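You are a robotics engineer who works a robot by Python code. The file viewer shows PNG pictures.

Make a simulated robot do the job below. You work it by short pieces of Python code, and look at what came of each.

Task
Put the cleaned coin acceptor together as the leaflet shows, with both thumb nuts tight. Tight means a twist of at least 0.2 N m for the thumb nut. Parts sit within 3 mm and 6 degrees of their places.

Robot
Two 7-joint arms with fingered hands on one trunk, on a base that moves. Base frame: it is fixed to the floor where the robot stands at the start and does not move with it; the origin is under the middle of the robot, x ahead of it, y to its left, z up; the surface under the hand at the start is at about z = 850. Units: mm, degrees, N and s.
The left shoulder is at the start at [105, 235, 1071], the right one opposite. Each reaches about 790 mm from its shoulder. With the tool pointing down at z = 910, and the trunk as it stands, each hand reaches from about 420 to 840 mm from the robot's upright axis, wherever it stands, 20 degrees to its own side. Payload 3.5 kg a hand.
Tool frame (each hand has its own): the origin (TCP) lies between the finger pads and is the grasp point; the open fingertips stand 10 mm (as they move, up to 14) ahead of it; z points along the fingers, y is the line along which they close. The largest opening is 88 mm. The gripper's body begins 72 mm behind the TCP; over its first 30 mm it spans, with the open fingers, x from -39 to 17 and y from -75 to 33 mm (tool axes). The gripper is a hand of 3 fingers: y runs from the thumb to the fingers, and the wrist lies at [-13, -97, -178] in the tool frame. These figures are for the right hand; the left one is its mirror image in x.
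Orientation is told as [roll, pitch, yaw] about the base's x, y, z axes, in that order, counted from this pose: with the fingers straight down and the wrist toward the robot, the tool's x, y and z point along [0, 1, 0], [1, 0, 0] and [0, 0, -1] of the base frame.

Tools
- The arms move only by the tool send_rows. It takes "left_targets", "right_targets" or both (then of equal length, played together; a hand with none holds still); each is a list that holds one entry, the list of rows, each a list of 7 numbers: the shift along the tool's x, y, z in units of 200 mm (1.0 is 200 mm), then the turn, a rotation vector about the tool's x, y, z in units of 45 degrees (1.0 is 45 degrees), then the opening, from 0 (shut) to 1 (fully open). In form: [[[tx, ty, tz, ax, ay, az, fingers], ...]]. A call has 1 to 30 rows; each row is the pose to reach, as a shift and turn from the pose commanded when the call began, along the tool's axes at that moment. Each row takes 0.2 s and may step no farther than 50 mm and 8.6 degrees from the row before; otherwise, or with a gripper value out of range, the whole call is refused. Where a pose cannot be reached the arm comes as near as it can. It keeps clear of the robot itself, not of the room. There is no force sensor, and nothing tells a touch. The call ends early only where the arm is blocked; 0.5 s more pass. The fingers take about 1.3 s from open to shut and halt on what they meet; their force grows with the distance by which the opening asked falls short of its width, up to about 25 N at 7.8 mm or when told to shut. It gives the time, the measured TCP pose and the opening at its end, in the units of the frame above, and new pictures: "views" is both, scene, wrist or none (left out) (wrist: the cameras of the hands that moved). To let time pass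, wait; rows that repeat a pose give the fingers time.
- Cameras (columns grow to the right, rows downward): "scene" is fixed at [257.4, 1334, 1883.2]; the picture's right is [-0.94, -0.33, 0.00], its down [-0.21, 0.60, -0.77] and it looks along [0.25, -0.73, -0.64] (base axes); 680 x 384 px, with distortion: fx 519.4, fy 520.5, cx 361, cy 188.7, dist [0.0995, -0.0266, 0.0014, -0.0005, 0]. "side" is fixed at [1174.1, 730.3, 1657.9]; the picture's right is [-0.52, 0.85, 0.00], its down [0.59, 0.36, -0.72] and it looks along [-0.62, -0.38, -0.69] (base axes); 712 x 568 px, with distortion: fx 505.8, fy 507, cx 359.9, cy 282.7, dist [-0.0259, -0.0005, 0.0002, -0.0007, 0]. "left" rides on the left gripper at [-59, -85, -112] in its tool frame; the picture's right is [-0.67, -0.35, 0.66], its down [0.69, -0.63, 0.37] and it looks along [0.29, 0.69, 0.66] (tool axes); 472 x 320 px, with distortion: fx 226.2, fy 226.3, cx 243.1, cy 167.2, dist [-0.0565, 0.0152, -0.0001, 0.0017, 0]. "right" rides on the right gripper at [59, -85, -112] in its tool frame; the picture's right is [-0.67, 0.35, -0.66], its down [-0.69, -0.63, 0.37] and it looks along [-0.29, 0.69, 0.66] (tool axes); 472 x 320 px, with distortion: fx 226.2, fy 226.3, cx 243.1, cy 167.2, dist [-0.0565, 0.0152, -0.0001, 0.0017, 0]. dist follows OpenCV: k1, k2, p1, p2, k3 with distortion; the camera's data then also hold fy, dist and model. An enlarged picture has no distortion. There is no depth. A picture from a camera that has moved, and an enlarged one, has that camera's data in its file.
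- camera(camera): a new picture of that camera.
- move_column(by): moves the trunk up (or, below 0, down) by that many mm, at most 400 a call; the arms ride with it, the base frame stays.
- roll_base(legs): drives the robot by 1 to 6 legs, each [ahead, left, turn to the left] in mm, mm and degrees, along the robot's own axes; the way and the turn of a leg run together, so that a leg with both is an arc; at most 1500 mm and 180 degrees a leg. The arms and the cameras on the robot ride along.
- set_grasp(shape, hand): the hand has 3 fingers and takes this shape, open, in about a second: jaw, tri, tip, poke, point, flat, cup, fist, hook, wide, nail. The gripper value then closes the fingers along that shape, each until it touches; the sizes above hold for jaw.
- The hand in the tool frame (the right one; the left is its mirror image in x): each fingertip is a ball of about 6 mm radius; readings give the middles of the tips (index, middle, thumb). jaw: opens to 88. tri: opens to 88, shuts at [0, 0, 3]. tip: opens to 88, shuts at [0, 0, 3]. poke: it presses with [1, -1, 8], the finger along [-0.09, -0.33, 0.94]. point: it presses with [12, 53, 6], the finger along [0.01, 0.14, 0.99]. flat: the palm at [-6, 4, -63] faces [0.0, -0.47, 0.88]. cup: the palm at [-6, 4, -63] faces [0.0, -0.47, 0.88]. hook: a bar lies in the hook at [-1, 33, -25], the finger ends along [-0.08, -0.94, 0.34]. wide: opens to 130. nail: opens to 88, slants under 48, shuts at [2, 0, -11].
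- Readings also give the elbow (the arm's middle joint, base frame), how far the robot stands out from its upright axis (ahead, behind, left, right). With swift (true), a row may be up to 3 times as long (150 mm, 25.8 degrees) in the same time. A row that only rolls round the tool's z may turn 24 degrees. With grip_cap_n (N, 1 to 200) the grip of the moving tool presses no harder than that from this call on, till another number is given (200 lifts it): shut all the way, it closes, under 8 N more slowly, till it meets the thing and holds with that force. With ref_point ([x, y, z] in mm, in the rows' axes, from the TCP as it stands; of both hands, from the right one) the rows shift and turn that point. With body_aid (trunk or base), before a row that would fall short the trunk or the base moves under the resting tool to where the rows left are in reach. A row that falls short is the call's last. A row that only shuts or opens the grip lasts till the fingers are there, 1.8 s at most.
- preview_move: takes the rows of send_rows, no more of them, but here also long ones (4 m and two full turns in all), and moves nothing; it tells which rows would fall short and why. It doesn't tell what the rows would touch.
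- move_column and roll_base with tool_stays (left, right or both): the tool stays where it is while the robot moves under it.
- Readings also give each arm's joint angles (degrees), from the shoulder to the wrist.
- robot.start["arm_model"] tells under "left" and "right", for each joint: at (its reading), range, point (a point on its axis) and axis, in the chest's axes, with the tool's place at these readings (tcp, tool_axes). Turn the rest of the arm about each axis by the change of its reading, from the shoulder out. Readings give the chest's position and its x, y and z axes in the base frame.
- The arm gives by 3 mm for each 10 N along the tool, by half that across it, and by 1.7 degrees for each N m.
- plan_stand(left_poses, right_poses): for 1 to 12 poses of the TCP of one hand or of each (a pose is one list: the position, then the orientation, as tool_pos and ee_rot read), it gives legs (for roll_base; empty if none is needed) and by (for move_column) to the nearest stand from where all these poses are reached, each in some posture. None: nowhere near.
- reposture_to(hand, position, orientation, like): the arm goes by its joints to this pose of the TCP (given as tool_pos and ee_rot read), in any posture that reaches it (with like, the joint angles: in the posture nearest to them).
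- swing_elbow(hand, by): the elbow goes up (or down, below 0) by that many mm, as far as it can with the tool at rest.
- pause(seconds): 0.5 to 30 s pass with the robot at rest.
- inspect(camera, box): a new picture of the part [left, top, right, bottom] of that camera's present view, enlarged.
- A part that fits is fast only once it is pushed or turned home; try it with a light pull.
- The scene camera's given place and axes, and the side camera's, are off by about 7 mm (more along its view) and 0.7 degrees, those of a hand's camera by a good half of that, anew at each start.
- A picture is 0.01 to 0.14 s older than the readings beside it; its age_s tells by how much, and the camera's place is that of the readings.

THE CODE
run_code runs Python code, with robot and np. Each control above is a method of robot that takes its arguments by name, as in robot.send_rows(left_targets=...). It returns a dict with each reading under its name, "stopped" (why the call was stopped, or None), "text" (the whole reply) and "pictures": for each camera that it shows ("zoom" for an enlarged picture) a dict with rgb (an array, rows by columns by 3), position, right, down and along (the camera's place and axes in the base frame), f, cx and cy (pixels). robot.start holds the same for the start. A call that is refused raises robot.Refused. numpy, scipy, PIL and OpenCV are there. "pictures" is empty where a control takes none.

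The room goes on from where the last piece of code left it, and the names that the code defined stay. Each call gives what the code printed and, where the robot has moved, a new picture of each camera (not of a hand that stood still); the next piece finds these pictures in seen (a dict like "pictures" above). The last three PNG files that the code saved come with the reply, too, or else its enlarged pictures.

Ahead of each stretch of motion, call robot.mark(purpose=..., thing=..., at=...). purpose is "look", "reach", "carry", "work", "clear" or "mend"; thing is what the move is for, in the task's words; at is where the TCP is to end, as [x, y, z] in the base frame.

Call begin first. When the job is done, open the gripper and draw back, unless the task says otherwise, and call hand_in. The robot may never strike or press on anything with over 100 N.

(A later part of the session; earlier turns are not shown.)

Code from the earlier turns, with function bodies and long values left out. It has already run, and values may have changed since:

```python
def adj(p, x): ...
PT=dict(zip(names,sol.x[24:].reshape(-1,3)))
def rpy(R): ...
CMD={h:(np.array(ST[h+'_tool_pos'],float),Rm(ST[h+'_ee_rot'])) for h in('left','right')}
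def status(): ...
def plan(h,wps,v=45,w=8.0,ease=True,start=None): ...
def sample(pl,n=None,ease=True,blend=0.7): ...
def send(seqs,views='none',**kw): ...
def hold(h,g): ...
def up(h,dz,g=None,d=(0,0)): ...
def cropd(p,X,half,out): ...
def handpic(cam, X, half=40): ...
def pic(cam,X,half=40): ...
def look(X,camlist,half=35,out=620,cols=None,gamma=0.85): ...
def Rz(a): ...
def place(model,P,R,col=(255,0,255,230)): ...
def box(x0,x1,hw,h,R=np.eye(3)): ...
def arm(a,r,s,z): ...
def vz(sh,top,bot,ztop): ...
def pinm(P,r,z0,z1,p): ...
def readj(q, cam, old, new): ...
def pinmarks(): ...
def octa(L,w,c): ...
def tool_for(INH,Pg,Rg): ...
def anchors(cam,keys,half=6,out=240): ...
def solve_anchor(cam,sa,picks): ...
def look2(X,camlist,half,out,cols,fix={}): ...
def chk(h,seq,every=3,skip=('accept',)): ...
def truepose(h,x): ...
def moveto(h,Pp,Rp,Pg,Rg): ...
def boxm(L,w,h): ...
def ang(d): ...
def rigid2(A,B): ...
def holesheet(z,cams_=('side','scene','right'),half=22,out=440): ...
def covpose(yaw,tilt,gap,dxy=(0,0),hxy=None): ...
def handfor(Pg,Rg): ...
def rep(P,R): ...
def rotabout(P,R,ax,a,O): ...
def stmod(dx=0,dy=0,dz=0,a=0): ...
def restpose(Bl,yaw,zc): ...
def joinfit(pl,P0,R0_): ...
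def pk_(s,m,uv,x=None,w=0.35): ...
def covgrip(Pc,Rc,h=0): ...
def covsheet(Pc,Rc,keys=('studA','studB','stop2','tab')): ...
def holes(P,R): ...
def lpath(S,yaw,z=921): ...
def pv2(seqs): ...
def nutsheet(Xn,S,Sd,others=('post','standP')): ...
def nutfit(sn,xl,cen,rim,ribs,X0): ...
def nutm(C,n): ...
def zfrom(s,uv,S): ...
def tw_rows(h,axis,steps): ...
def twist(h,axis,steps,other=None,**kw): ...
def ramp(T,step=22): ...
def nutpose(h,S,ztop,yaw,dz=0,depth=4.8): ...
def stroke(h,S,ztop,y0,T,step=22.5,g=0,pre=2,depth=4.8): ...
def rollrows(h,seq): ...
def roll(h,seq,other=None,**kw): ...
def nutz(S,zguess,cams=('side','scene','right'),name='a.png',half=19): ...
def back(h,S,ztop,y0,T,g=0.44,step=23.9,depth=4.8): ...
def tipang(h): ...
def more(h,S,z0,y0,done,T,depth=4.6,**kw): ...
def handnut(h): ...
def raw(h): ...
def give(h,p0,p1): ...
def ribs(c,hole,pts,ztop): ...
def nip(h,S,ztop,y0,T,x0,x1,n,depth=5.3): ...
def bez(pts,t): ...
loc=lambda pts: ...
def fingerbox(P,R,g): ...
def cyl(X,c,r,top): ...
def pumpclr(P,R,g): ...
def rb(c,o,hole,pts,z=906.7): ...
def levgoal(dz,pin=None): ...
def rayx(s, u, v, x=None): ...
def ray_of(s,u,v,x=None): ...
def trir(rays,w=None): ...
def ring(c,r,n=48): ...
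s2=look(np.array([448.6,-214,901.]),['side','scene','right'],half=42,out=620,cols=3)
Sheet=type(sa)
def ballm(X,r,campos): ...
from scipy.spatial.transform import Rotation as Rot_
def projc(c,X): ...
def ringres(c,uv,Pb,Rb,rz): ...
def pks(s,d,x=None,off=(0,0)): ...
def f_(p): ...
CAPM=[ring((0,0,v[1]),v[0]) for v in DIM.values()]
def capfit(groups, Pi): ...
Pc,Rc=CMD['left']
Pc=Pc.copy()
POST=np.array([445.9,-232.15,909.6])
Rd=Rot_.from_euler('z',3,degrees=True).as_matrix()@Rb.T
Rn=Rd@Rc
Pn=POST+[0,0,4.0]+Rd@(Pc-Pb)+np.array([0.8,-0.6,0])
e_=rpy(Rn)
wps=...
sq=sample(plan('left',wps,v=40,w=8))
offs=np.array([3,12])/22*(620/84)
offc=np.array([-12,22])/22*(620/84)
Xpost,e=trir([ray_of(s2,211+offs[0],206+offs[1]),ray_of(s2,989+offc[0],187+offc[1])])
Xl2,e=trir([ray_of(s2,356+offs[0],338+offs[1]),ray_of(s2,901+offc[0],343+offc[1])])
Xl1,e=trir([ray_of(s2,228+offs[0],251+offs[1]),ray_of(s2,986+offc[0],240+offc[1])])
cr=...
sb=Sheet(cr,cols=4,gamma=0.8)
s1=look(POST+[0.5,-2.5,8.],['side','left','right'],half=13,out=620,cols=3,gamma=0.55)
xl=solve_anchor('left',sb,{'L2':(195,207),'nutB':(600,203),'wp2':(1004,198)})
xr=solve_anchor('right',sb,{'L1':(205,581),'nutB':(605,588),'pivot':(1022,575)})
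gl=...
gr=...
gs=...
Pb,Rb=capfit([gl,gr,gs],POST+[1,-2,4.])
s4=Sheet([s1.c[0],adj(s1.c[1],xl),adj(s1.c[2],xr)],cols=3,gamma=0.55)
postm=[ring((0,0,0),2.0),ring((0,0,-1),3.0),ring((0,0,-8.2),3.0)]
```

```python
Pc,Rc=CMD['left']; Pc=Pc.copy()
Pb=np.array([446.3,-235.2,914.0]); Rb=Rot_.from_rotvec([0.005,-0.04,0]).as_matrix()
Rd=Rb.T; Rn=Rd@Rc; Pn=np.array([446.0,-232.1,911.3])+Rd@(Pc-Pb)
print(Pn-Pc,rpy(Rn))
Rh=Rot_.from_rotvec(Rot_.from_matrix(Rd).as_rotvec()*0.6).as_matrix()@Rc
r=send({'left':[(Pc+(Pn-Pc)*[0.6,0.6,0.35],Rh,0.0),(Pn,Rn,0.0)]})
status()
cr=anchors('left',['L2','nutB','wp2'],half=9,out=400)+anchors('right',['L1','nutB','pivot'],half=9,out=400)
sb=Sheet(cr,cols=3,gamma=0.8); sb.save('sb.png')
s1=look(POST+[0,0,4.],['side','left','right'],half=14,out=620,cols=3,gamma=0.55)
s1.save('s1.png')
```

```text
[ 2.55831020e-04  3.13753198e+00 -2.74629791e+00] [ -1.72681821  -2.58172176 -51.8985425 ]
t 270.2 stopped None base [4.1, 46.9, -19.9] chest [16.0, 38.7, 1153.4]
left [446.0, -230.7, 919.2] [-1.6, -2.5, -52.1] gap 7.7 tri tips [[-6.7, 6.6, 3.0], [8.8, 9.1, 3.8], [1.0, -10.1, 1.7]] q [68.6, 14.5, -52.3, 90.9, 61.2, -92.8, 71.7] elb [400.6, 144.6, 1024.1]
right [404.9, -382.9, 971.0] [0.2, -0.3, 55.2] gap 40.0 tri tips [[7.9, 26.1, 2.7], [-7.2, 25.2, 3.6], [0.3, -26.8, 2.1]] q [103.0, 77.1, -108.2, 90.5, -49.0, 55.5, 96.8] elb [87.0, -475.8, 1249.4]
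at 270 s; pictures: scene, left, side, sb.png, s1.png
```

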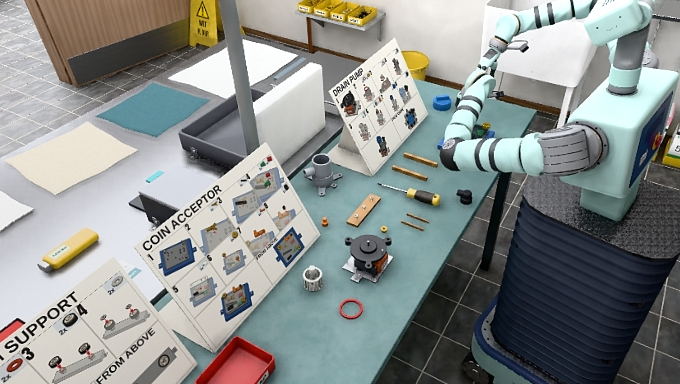

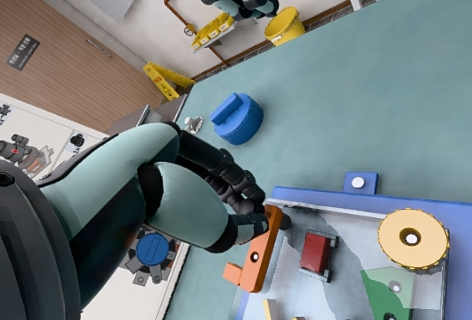

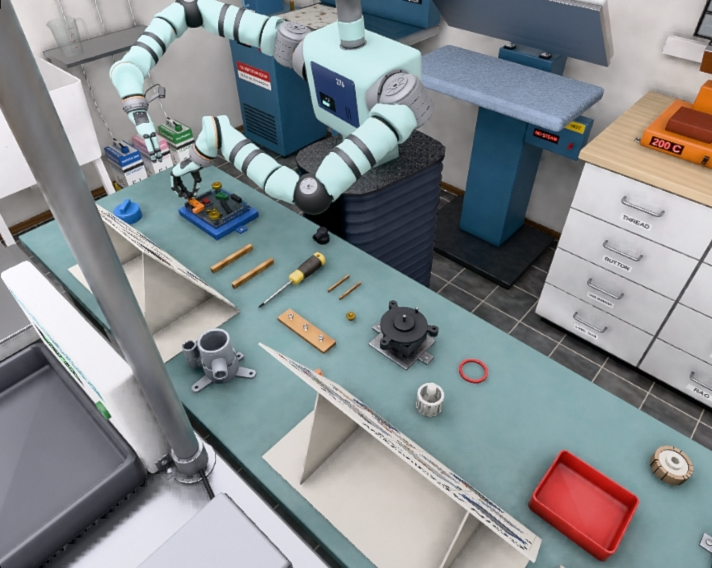

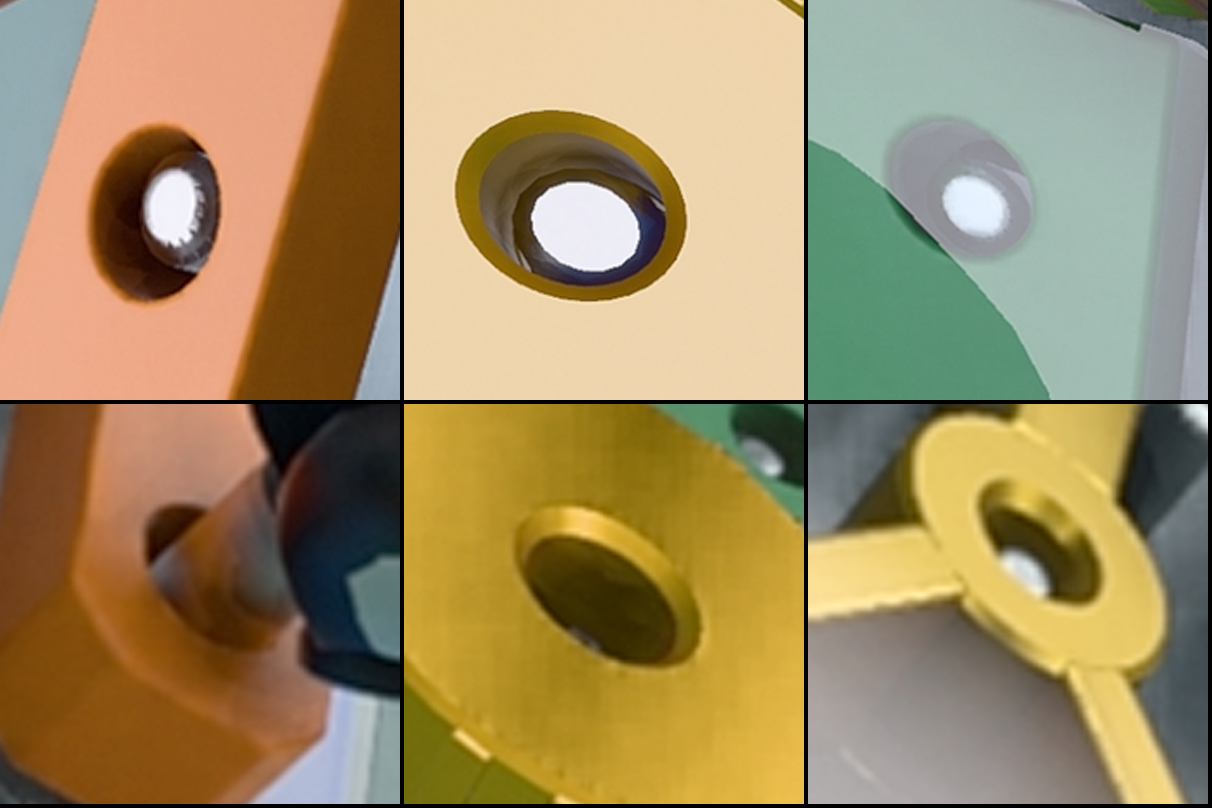

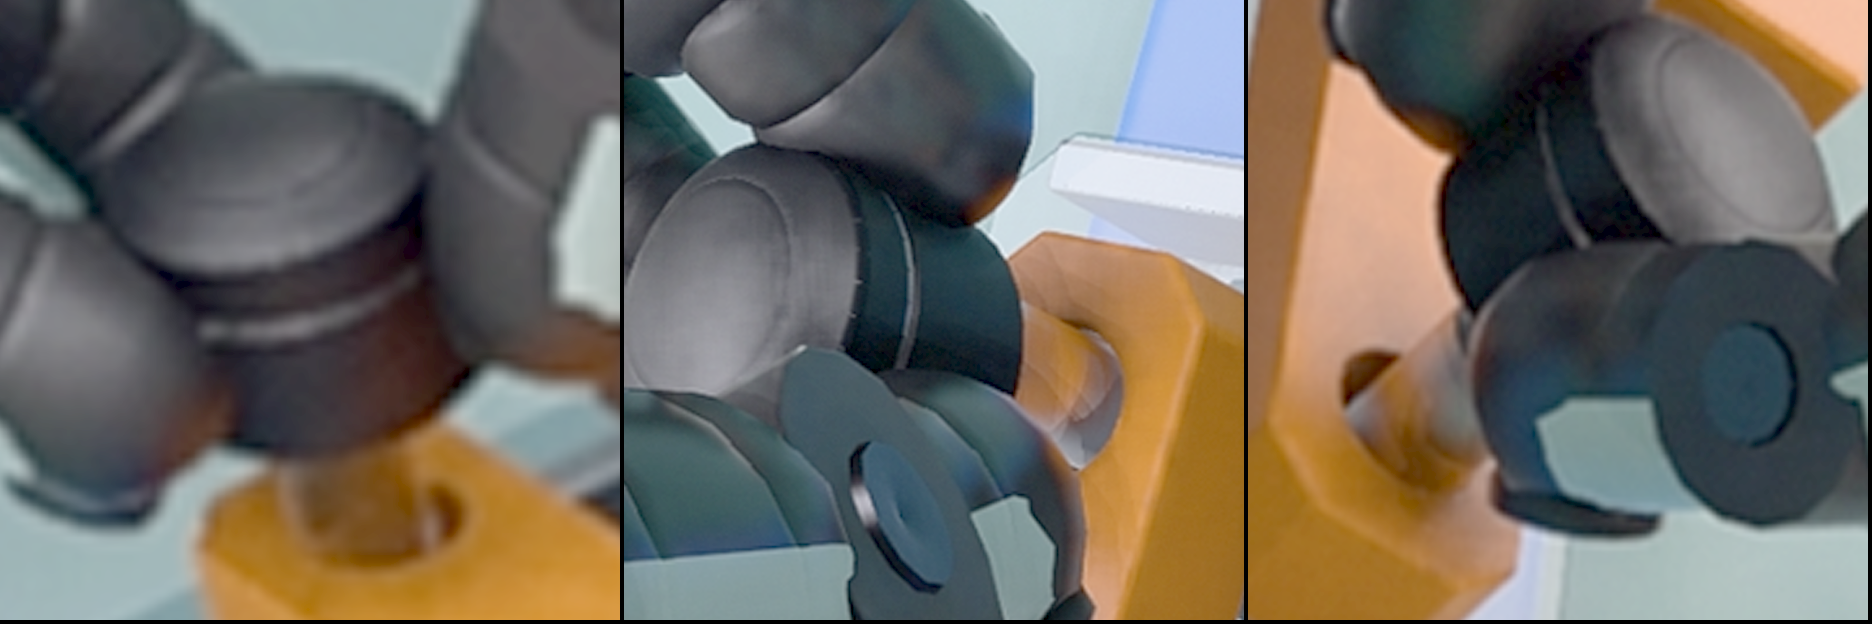

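```python
xl=solve_anchor('left',sb,{'L2':(155,213),'nutB':(571,205),'wp2':(975,206)})
xr=solve_anchor('right',sb,{'L1':(207,577),'nutB':(607,585),'pivot':(1024,573)})
gl=pks(s1,{'in':[(740,180),(790,250),(760,335),(705,380),(660,232),(632,340)],'rim':[(861,283),(858,225),(850,340),(842,180),(862,255)],'gr':[(912,280),(893,207),(905,335),(898,365)],'bot':[(1023,330),(1016,385),(990,243),(1013,280)]},xl)
gr=pks(s1,{'in':[(1690,38),(1660,85),(1785,230),(1820,185),(1695,165),(1740,212)],'rim':[(1597,100),(1630,185),(1665,238),(1605,45)],'gr':[(1541,120),(1558,195),(1584,243)],'bot':[(1440,205),(1450,270),(1472,315),(1452,160)]},xr)
gs=pks(s1,{'rim':[(210,276),(310,258),(395,205),(135,255),(290,75)],'gr':[(240,333),(330,320),(400,283)],'bot':[(290,458),(230,452),(400,432),(460,385)]},None,np.array([3,12])*22.1/22)
Pi=POST+[0,0,2.]
Pb,Rb=capfit([gl,gr,gs],Pi)
capfit([gl,gr],Pi);capfit([gl,gs],Pi);capfit([gs,gr],Pi)
s4=Sheet([s1.c[0],adj(s1.c[1],xl),adj(s1.c[2],xr)],cols=3,gamma=0.55)
s4.save('s4.png',place(CAPM,Pb,Rb)+place(postm,POST,np.eye(3),(0,255,0,230)))
```

```text
left anchor [ 1.34 -0.01  0.67] [0.09 0.27 0.06] res [0.05, -0.04, -0.01, -0.02, -0.02, 0.06]
right anchor [0.94 0.04 0.05] [-0.21 -0.27 -0.03] res [0.09, 0.07, 0.06, -0.09, -0.15, 0.02]
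bottom [ 447.38 -230.61  910.78] axis [0.072 0.015 0.997] tilt 4.2 offs [ 0.24 -0.51 -0.59  0.14  0.66  0.27 -0.38 -0.15  0.33] rms 1.7
bottom [ 447.64 -230.01  910.69] axis [ 0.063 -0.021  0.998] tilt 3.8 offs [-0.08 -0.64 -0.33  0.08  0.64  0.33] rms 1.39
bottom [ 447.28 -231.42  910.33] axis [0.069 0.029 0.997] tilt 4.3 offs [ 0.61  0.02 -0.4  -0.61 -0.02  0.4 ] rms 1.73
bottom [ 447.28 -230.41  911.17] axis [0.086 0.039 0.996] tilt 5.4 offs [-0.15 -0.27  0.27  0.15  0.27 -0.27] rms 1.72
at 270 s; pictures: s4.png
```

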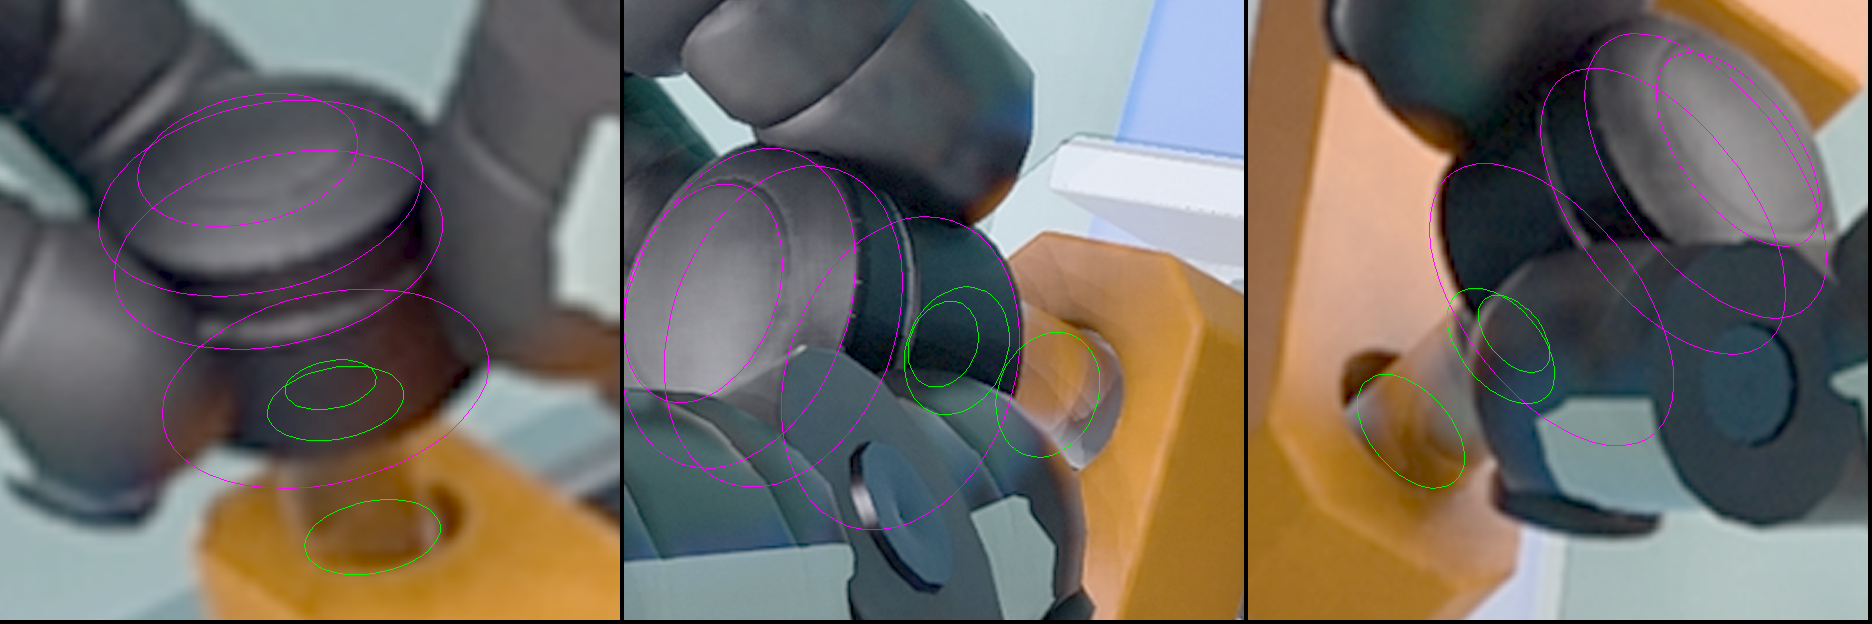

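```python
Pt,Rt=truepose('left',xl); print(Pt.round(2),np.round(rpy(Rt),2),(Pt-CMD['left'][0]).round(2))
for g_ in (gl,gr,gs):
    P_,R_=capfit([g_],Pi); print('   in tool',(Rt.T@R_[:,2]).round(3),(Rt.T@(P_-Pt)).round(2))
s5=look(Pt+[0,0,-2.],['left','side','right'],half=13,out=620,cols=3,gamma=0.5); s5.save('s5.png')
```

```text
[ 445.8  -230.96  918.51] [ -1.76  -2.27 -52.27] [-1.29 -0.64 -0.28]
bottom [ 447.93 -230.69  909.78] axis [ 0.071 -0.036  0.997] tilt 4.6 offs [-0.  0.  0.] rms 1.1
   in tool [ 0.004  0.112 -0.994] [2.12 0.75 8.7 ]
bottom [ 449.14 -227.52  909.15] axis [ 0.069 -0.002  0.998] tilt 4.0 offs [-0. -0.  0.] rms 1.49
   in tool [ 0.023  0.084 -0.996] [ 5.02 -1.04  9.17]
bottom [ 431.89 -250.92  896.05] axis [0.099 0.064 0.993] tilt 6.8 offs [ 0. -0. -0.] rms 1.28
   in tool [ 0.087  0.049 -0.995] [-22.51   6.39  23.43]
at 270 s; pictures: s5.png
```

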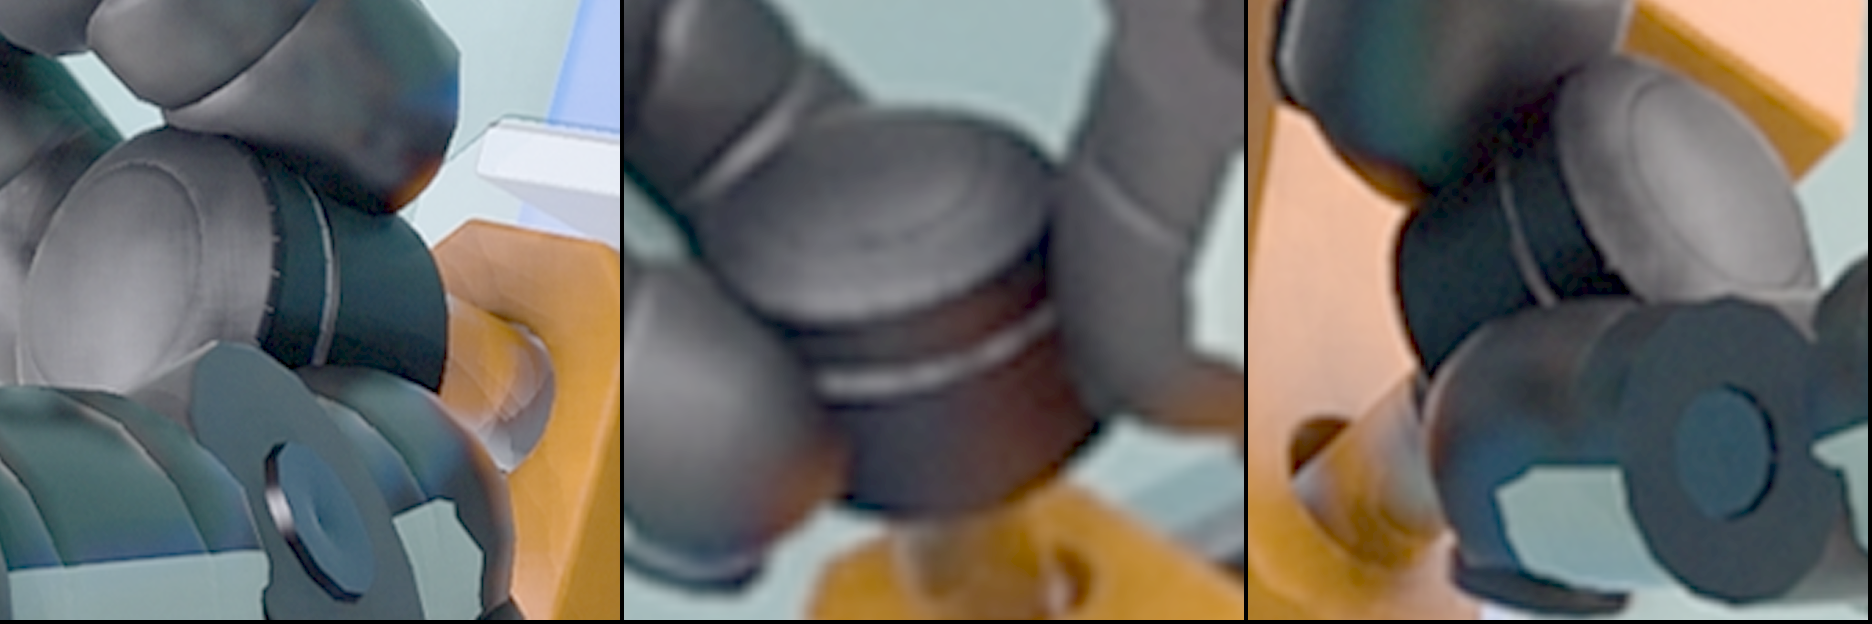

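```python
Pc,Rc=CMD['left']; Pc=Pc.copy()
Pb=np.array([447.3,-230.7,910.8]); Rb=Rot_.from_rotvec([0.0,0.06,0]).as_matrix()
Rd=Rb.T; Rn=Rd@Rc; Pn=np.array([446.0,-232.1,910.8])+Rd@(Pc-Pb)
print(Pn-Pc,rpy(Rn))
robot.mark(purpose='work',thing='cap',at=[445.6,-232.3,909.5])
r=send({'left':[(Pn+[0,0,-z_],Rn,0.0) for z_ in (0.0,0.4,1.3,2.5,3.8)]})
status()
cr=anchors('left',['L2','nutB','wp2'],half=9,out=400)+anchors('right',['L1','nutB','pivot'],half=9,out=400)
sb=Sheet(cr,cols=3,gamma=0.8); sb.save('sb.png')
s1=look(POST+[0,0,2.],['side','left','right'],half=15,out=620,cols=3,gamma=0.55)
s1.save('s1.png')
```

```text
[-1.77826192 -1.4        -0.02717955] [  0.98692207  -4.69932863 -52.07091678]
t 271.4 stopped None base [4.1, 46.9, -19.9] chest [15.8, 38.5, 1153.4]
left [442.4, -231.8, 915.7] [0.8, -4.6, -52.2] gap 7.4 tri tips [[-6.7, 6.6, 3.0], [8.5, 7.8, 3.0], [-0.8, -11.0, 1.8]] q [68.0, 14.3, -53.8, 92.5, 57.4, -93.2, 72.9] elb [398.1, 145.5, 1017.5]
right [404.8, -383.0, 971.0] [0.2, -0.3, 55.2] gap 40.0 tri tips [[7.9, 26.1, 2.7], [-7.2, 25.2, 3.6], [0.3, -26.8, 2.1]] q [103.0, 77.1, -108.2, 90.5, -49.0, 55.5, 96.8] elb [87.0, -475.8, 1249.4]
at 271 s; pictures: scene, side, sb.png, s1.png
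```

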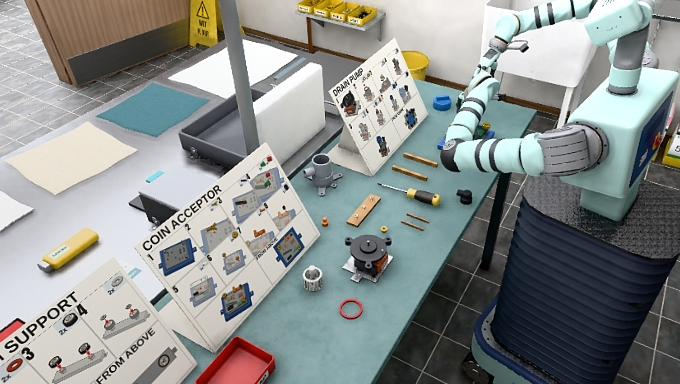

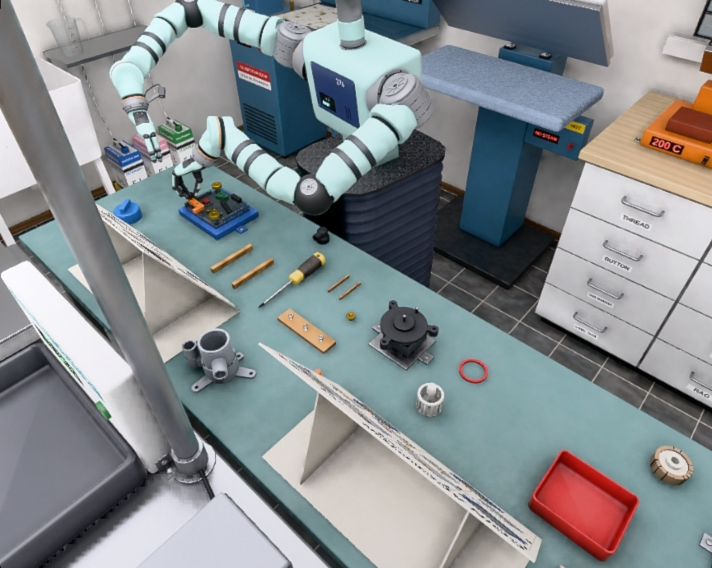

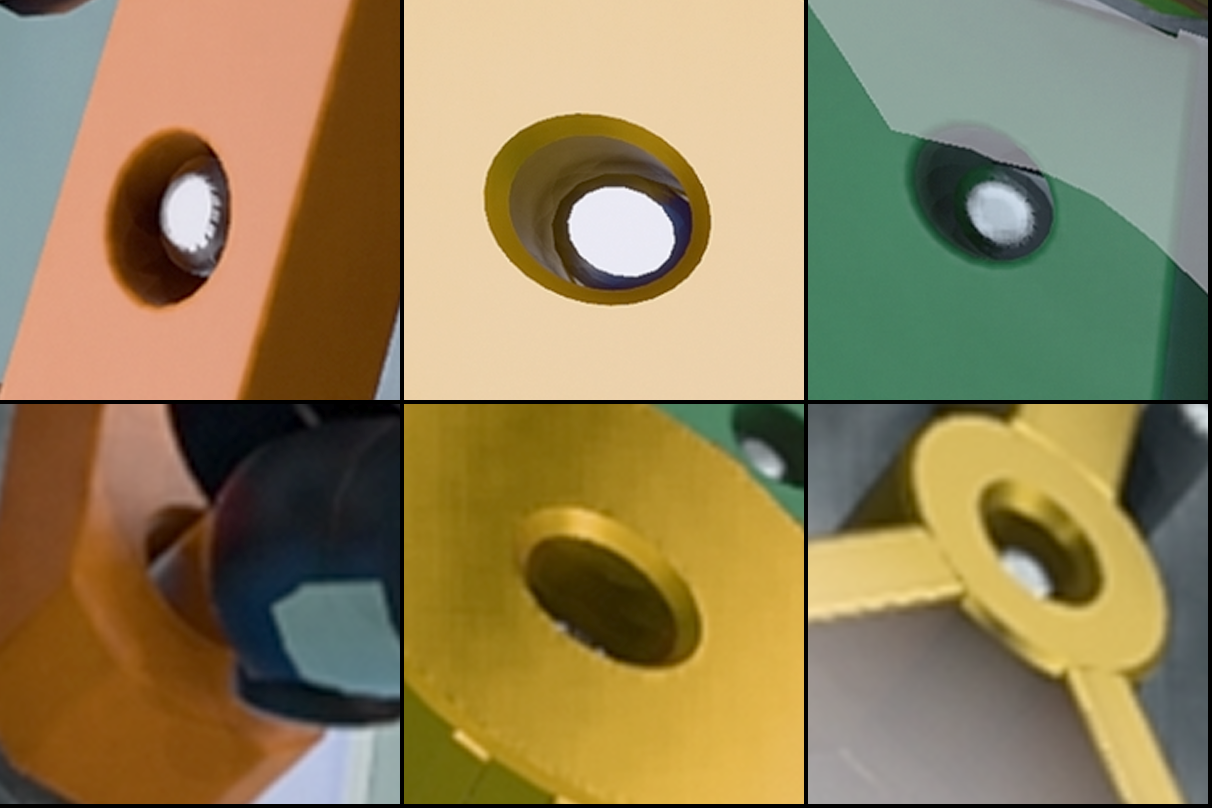

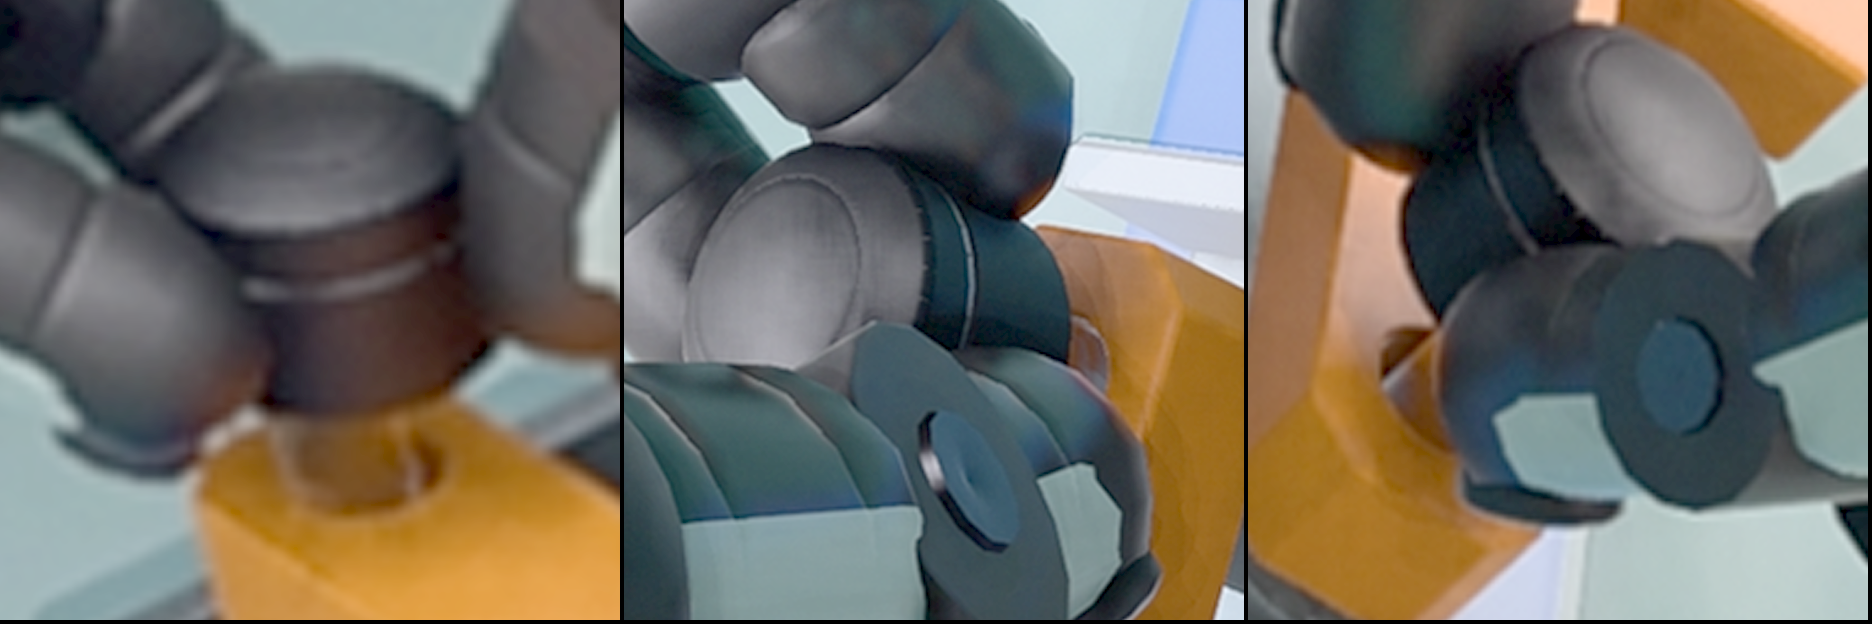

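```python
xl=solve_anchor('left',sb,{'L2':(168,217),'nutB':(597,209),'wp2':(1000,212)})
xr=solve_anchor('right',sb,{'L1':(208,578),'nutB':(609,586),'pivot':(1025,573)})
Pt,Rt=truepose('left',xl); print(Pt.round(2),np.round(rpy(Rt),2),(Pt-CMD['left'][0]).round(2))
gl=pks(s1,{'in':[(808,180),(858,245),(828,328),(722,238),(697,325),(765,192)],'rim':[(928,238),(924,212),(926,270),(917,310),(908,178)],'gr':[(972,270),(955,205),(969,320),(962,345)],'bot':[(1071,315),(1066,358),(1042,240),(1062,275)]},xl)
gr=pks(s1,{'in':[(1618,40),(1586,88),(1722,216),(1758,182),(1622,162),(1672,202)],'rim':[(1522,105),(1560,192),(1590,224),(1530,55)],'gr':[(1481,145),(1502,203),(1532,250)],'bot':[(1400,215),(1412,270),(1435,315),(1410,180)]},xr)
gs=pks(s1,{'rim':[(270,236),(360,224),(440,182),(195,212),(340,66)],'gr':[(290,294),(370,285),(440,254)],'bot':[(330,422),(270,416),(430,395),(480,355)]},None,np.array([3,12])*20.7/22)
Pi=POST+[0,0,-2.]
Pb,Rb=capfit([gl,gr,gs],Pi)
capfit([gl,gr],Pi);capfit([gl,gs],Pi);capfit([gs,gr],Pi)
P_,R_=capfit([gl],Pi); print('   in tool',(Rt.T@R_[:,2]).round(3),(Rt.T@(P_-Pt)).round(2))
s4=Sheet([s1.c[0],adj(s1.c[1],xl),adj(s1.c[2],xr)],cols=3,gamma=0.55)
s4.save('s4.png',place(CAPM,Pb,Rb)+place(postm,POST,np.eye(3),(0,255,0,230)))
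```

```text
left anchor [0.74 0.04 1.43] [0.07 0.28 0.06] res [0.08, -0.04, -0.03, -0.06, -0.04, 0.11]
right anchor [ 0.85 -0.08 -0.05] [-0.23 -0.25 -0.04] res [0.09, 0.05, 0.05, -0.09, -0.15, 0.03]
[ 443.74 -231.3   916.23] [  0.62  -4.54 -52.39] [-1.57  0.41  1.28]
bottom [ 445.28 -231.23  908.94] axis [-0.044  0.043  0.998] tilt 3.5 offs [ 0.1  -0.19 -0.26  0.01  0.28  0.15 -0.11 -0.08  0.11] rms 1.62
bottom [ 445.19 -230.63  909.12] axis [-0.048 -0.006  0.999] tilt 2.8 offs [-0.08 -0.18 -0.15  0.08  0.18  0.15] rms 1.18
bottom [ 445.34 -231.83  908.73] axis [-0.048  0.071  0.996] tilt 4.9 offs [ 0.27  0.01 -0.23 -0.27 -0.01  0.23] rms 1.65
bottom [ 445.24 -231.26  909.13] axis [-0.041  0.06   0.997] tilt 4.2 offs [-0.01 -0.11  0.07  0.01  0.11 -0.07] rms 1.7
bottom [ 445.13 -230.72  908.67] axis [-0.027 -0.024  0.999] tilt 2.0 offs [-0. -0.  0.] rms 1.09
   in tool [-0.025  0.081 -0.996] [ 1.38 -0.21  7.59]
at 271 s; pictures: s4.png
```

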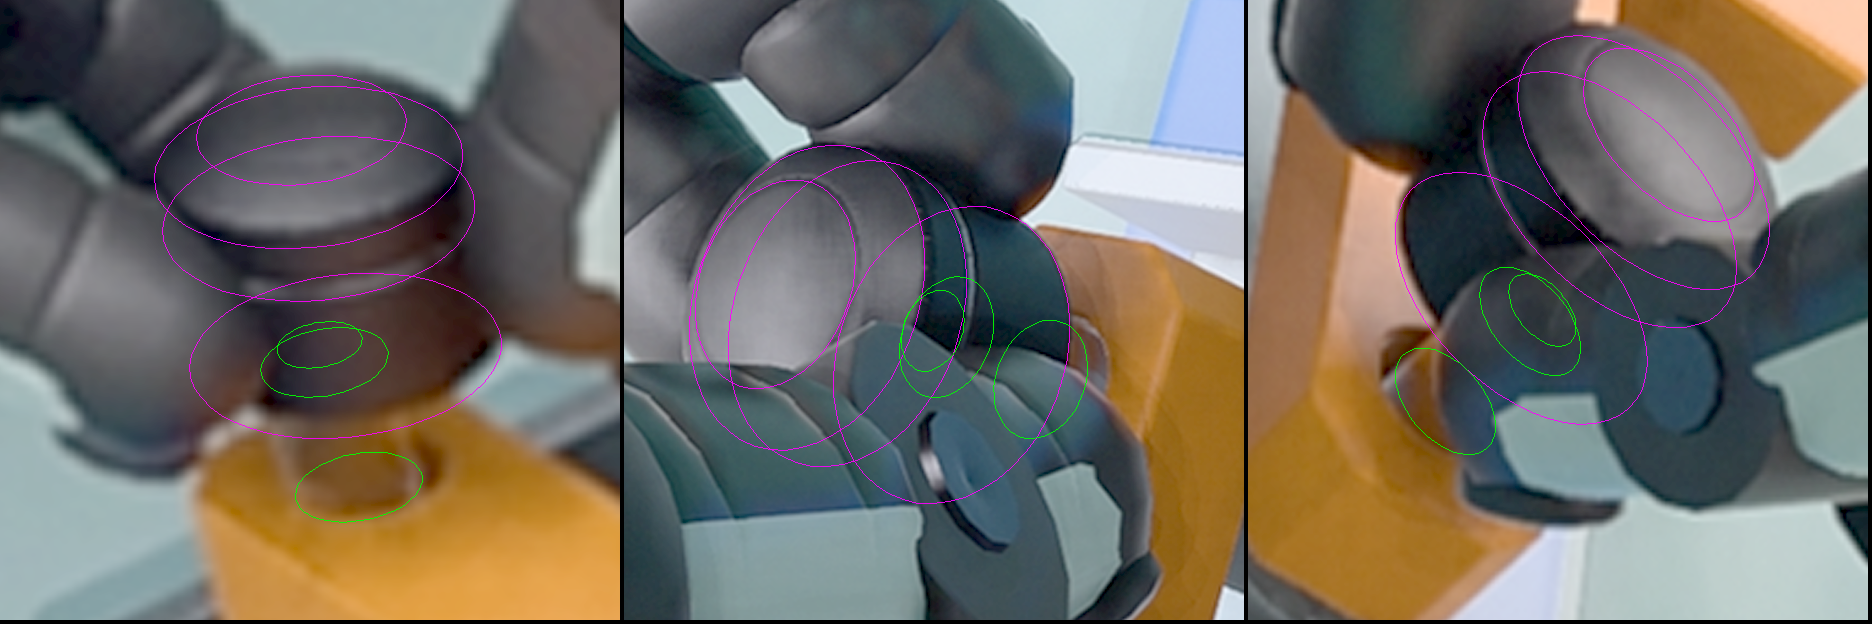

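```python
Pc,Rc=CMD['left']; Pc=Pc.copy()
d_=np.array([0.9,-1.2,0])
r=send({'left':[(Pc+d_*k+[0,0,-z_],Rc,0.0) for k,z_ in ((0.6,-0.3),(1,-0.3),(1,0.3),(1,1.2))]})
status()
cr=anchors('left',['L2','nutB','wp2'],half=9,out=400)+anchors('right',['L1','nutB','pivot'],half=9,out=400)
sb=Sheet(cr,cols=3,gamma=0.8); sb.save('sb.png')
s1=look(POST+[0,0,2.],['side','left','right'],half=15,out=620,cols=3,gamma=0.55)
s1.save('s1.png')
```

```text
t 272.7 stopped None base [4.1, 46.9, -19.9] chest [16.0, 38.5, 1153.4]
left [445.2, -233.1, 914.2] [0.8, -4.6, -52.2] gap 7.4 tri tips [[-6.7, 6.6, 3.0], [7.7, 9.3, 2.8], [0.5, -10.1, 2.1]] q [68.0, 14.1, -54.0, 91.9, 57.1, -92.6, 72.5] elb [397.4, 141.2, 1016.2]
right [404.9, -383.0, 970.9] [0.2, -0.3, 55.2] gap 40.0 tri tips [[7.9, 26.1, 2.7], [-7.2, 25.2, 3.6], [0.3, -26.8, 2.1]] q [103.0, 77.1, -108.2, 90.5, -49.0, 55.5, 96.8] elb [87.0, -475.8, 1249.4]
at 273 s; pictures: scene, side, sb.png, s1.png
```

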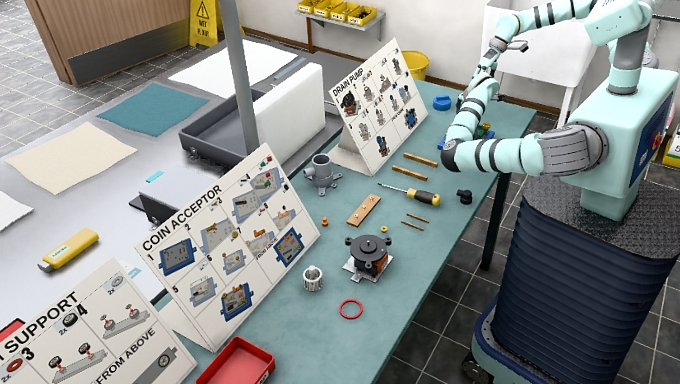

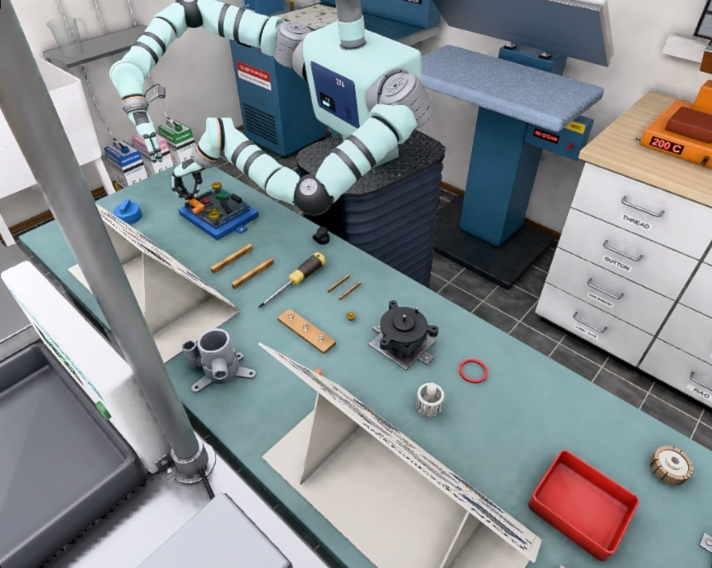

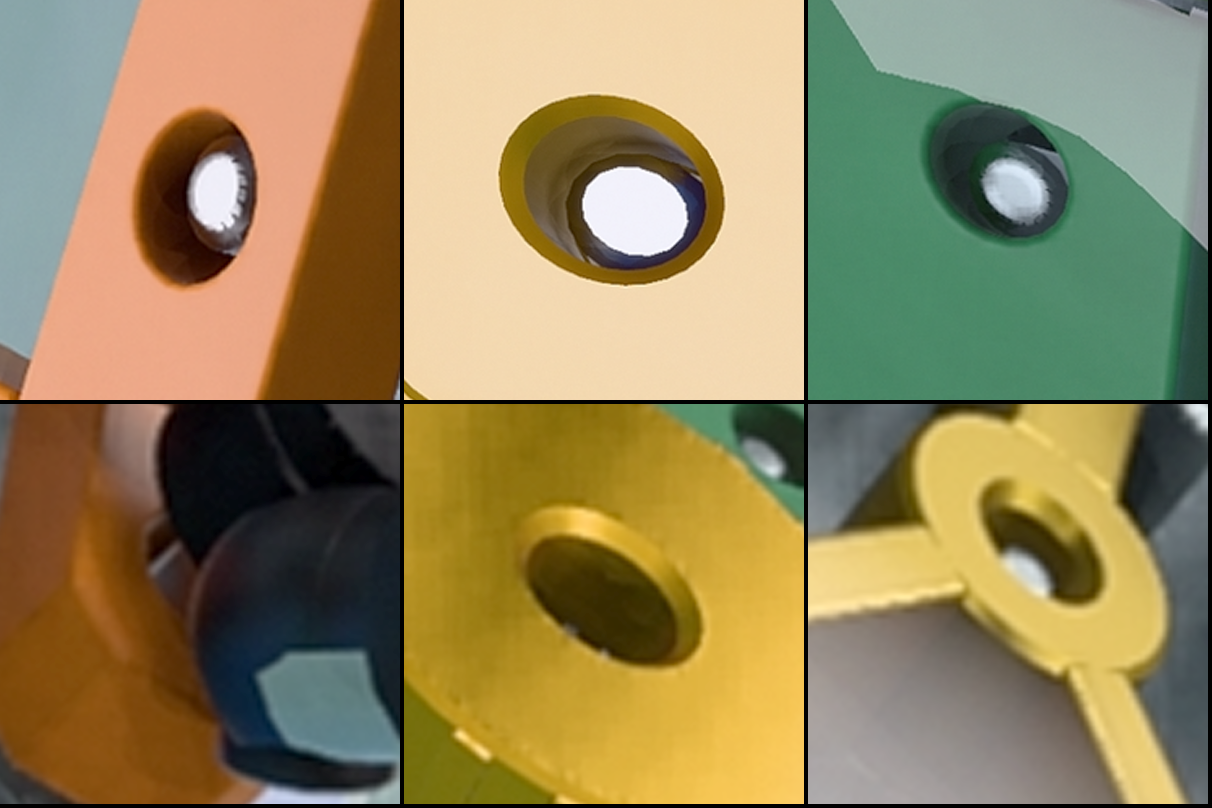

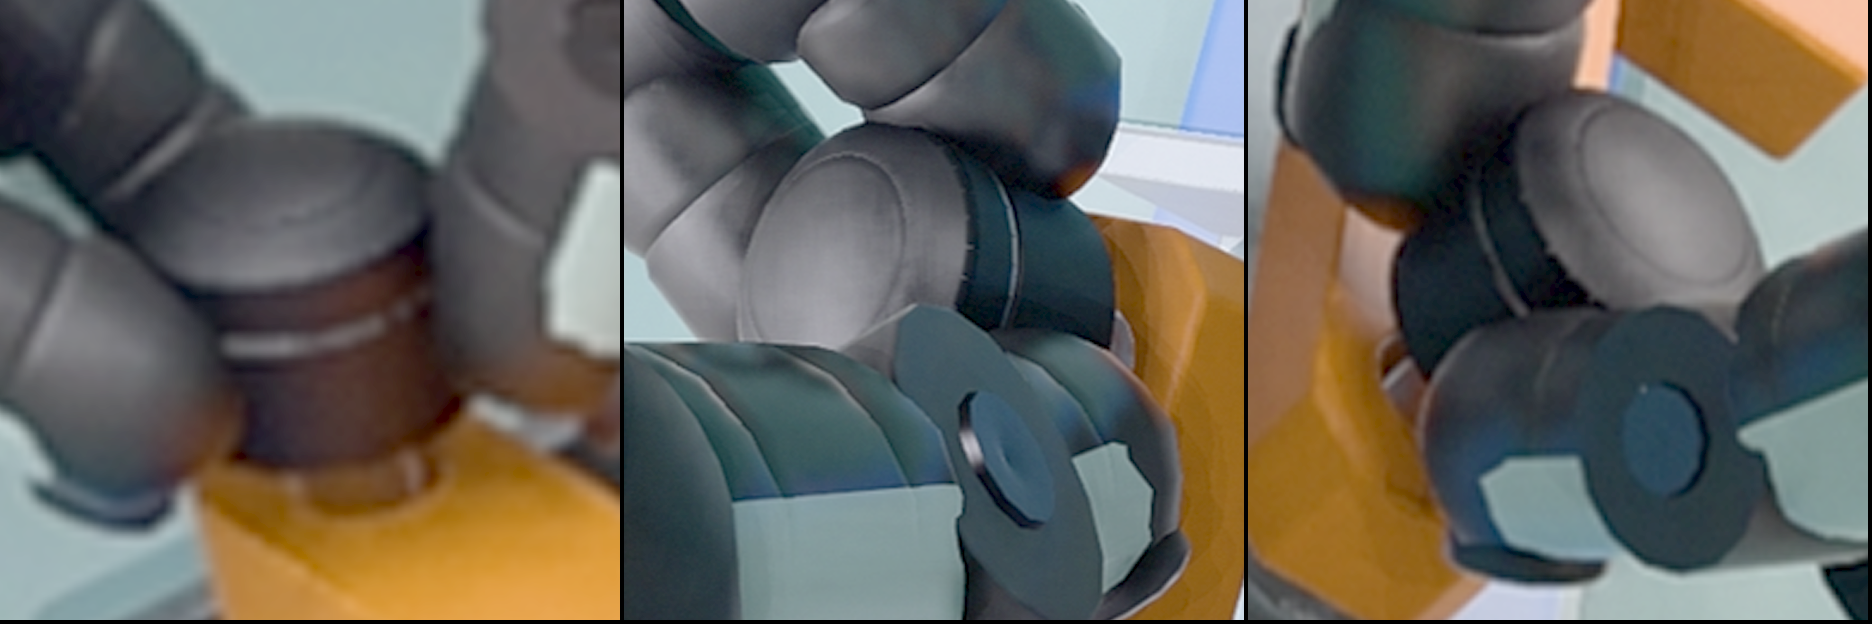

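```python
Pc,Rc=CMD['left']; Pc=Pc.copy()
r=send({'left':[(Pc+[-0.1,0.1,-z_],Rc,0.0) for z_ in (1.3,2.8,4.2,5.4,6.3)]})
status()
cr=anchors('left',['L2','nutB','wp2'],half=9,out=400)+anchors('right',['nutB','pivot','nutA'],half=9,out=400)
sb=Sheet(cr,cols=3,gamma=0.8); sb.save('sb.png')
s1=look(POST+[0,0,-2.],['side','left','right'],half=15,out=620,cols=3,gamma=0.55)
s1.save('s1.png')
```

```text
t 273.8 stopped None base [4.1, 46.9, -19.9] chest [14.8, 37.6, 1152.7]
left [443.6, -231.0, 910.6] [1.0, -4.7, -52.2] gap 8.2 tri tips [[-6.1, 8.4, 2.9], [7.7, 9.3, 2.8], [0.5, -10.1, 2.1]] q [67.6, 14.1, -54.2, 91.9, 56.5, -92.0, 72.3] elb [396.5, 143.0, 1015.7]
right [404.6, -382.2, 970.3] [0.2, -0.3, 55.2] gap 40.0 tri tips [[7.9, 26.1, 2.7], [-7.2, 25.2, 3.6], [0.3, -26.8, 2.1]] q [103.0, 77.0, -108.2, 90.5, -49.0, 55.5, 96.8] elb [87.0, -475.8, 1249.4]
at 274 s; pictures: scene, left, side, sb.png, s1.png
```

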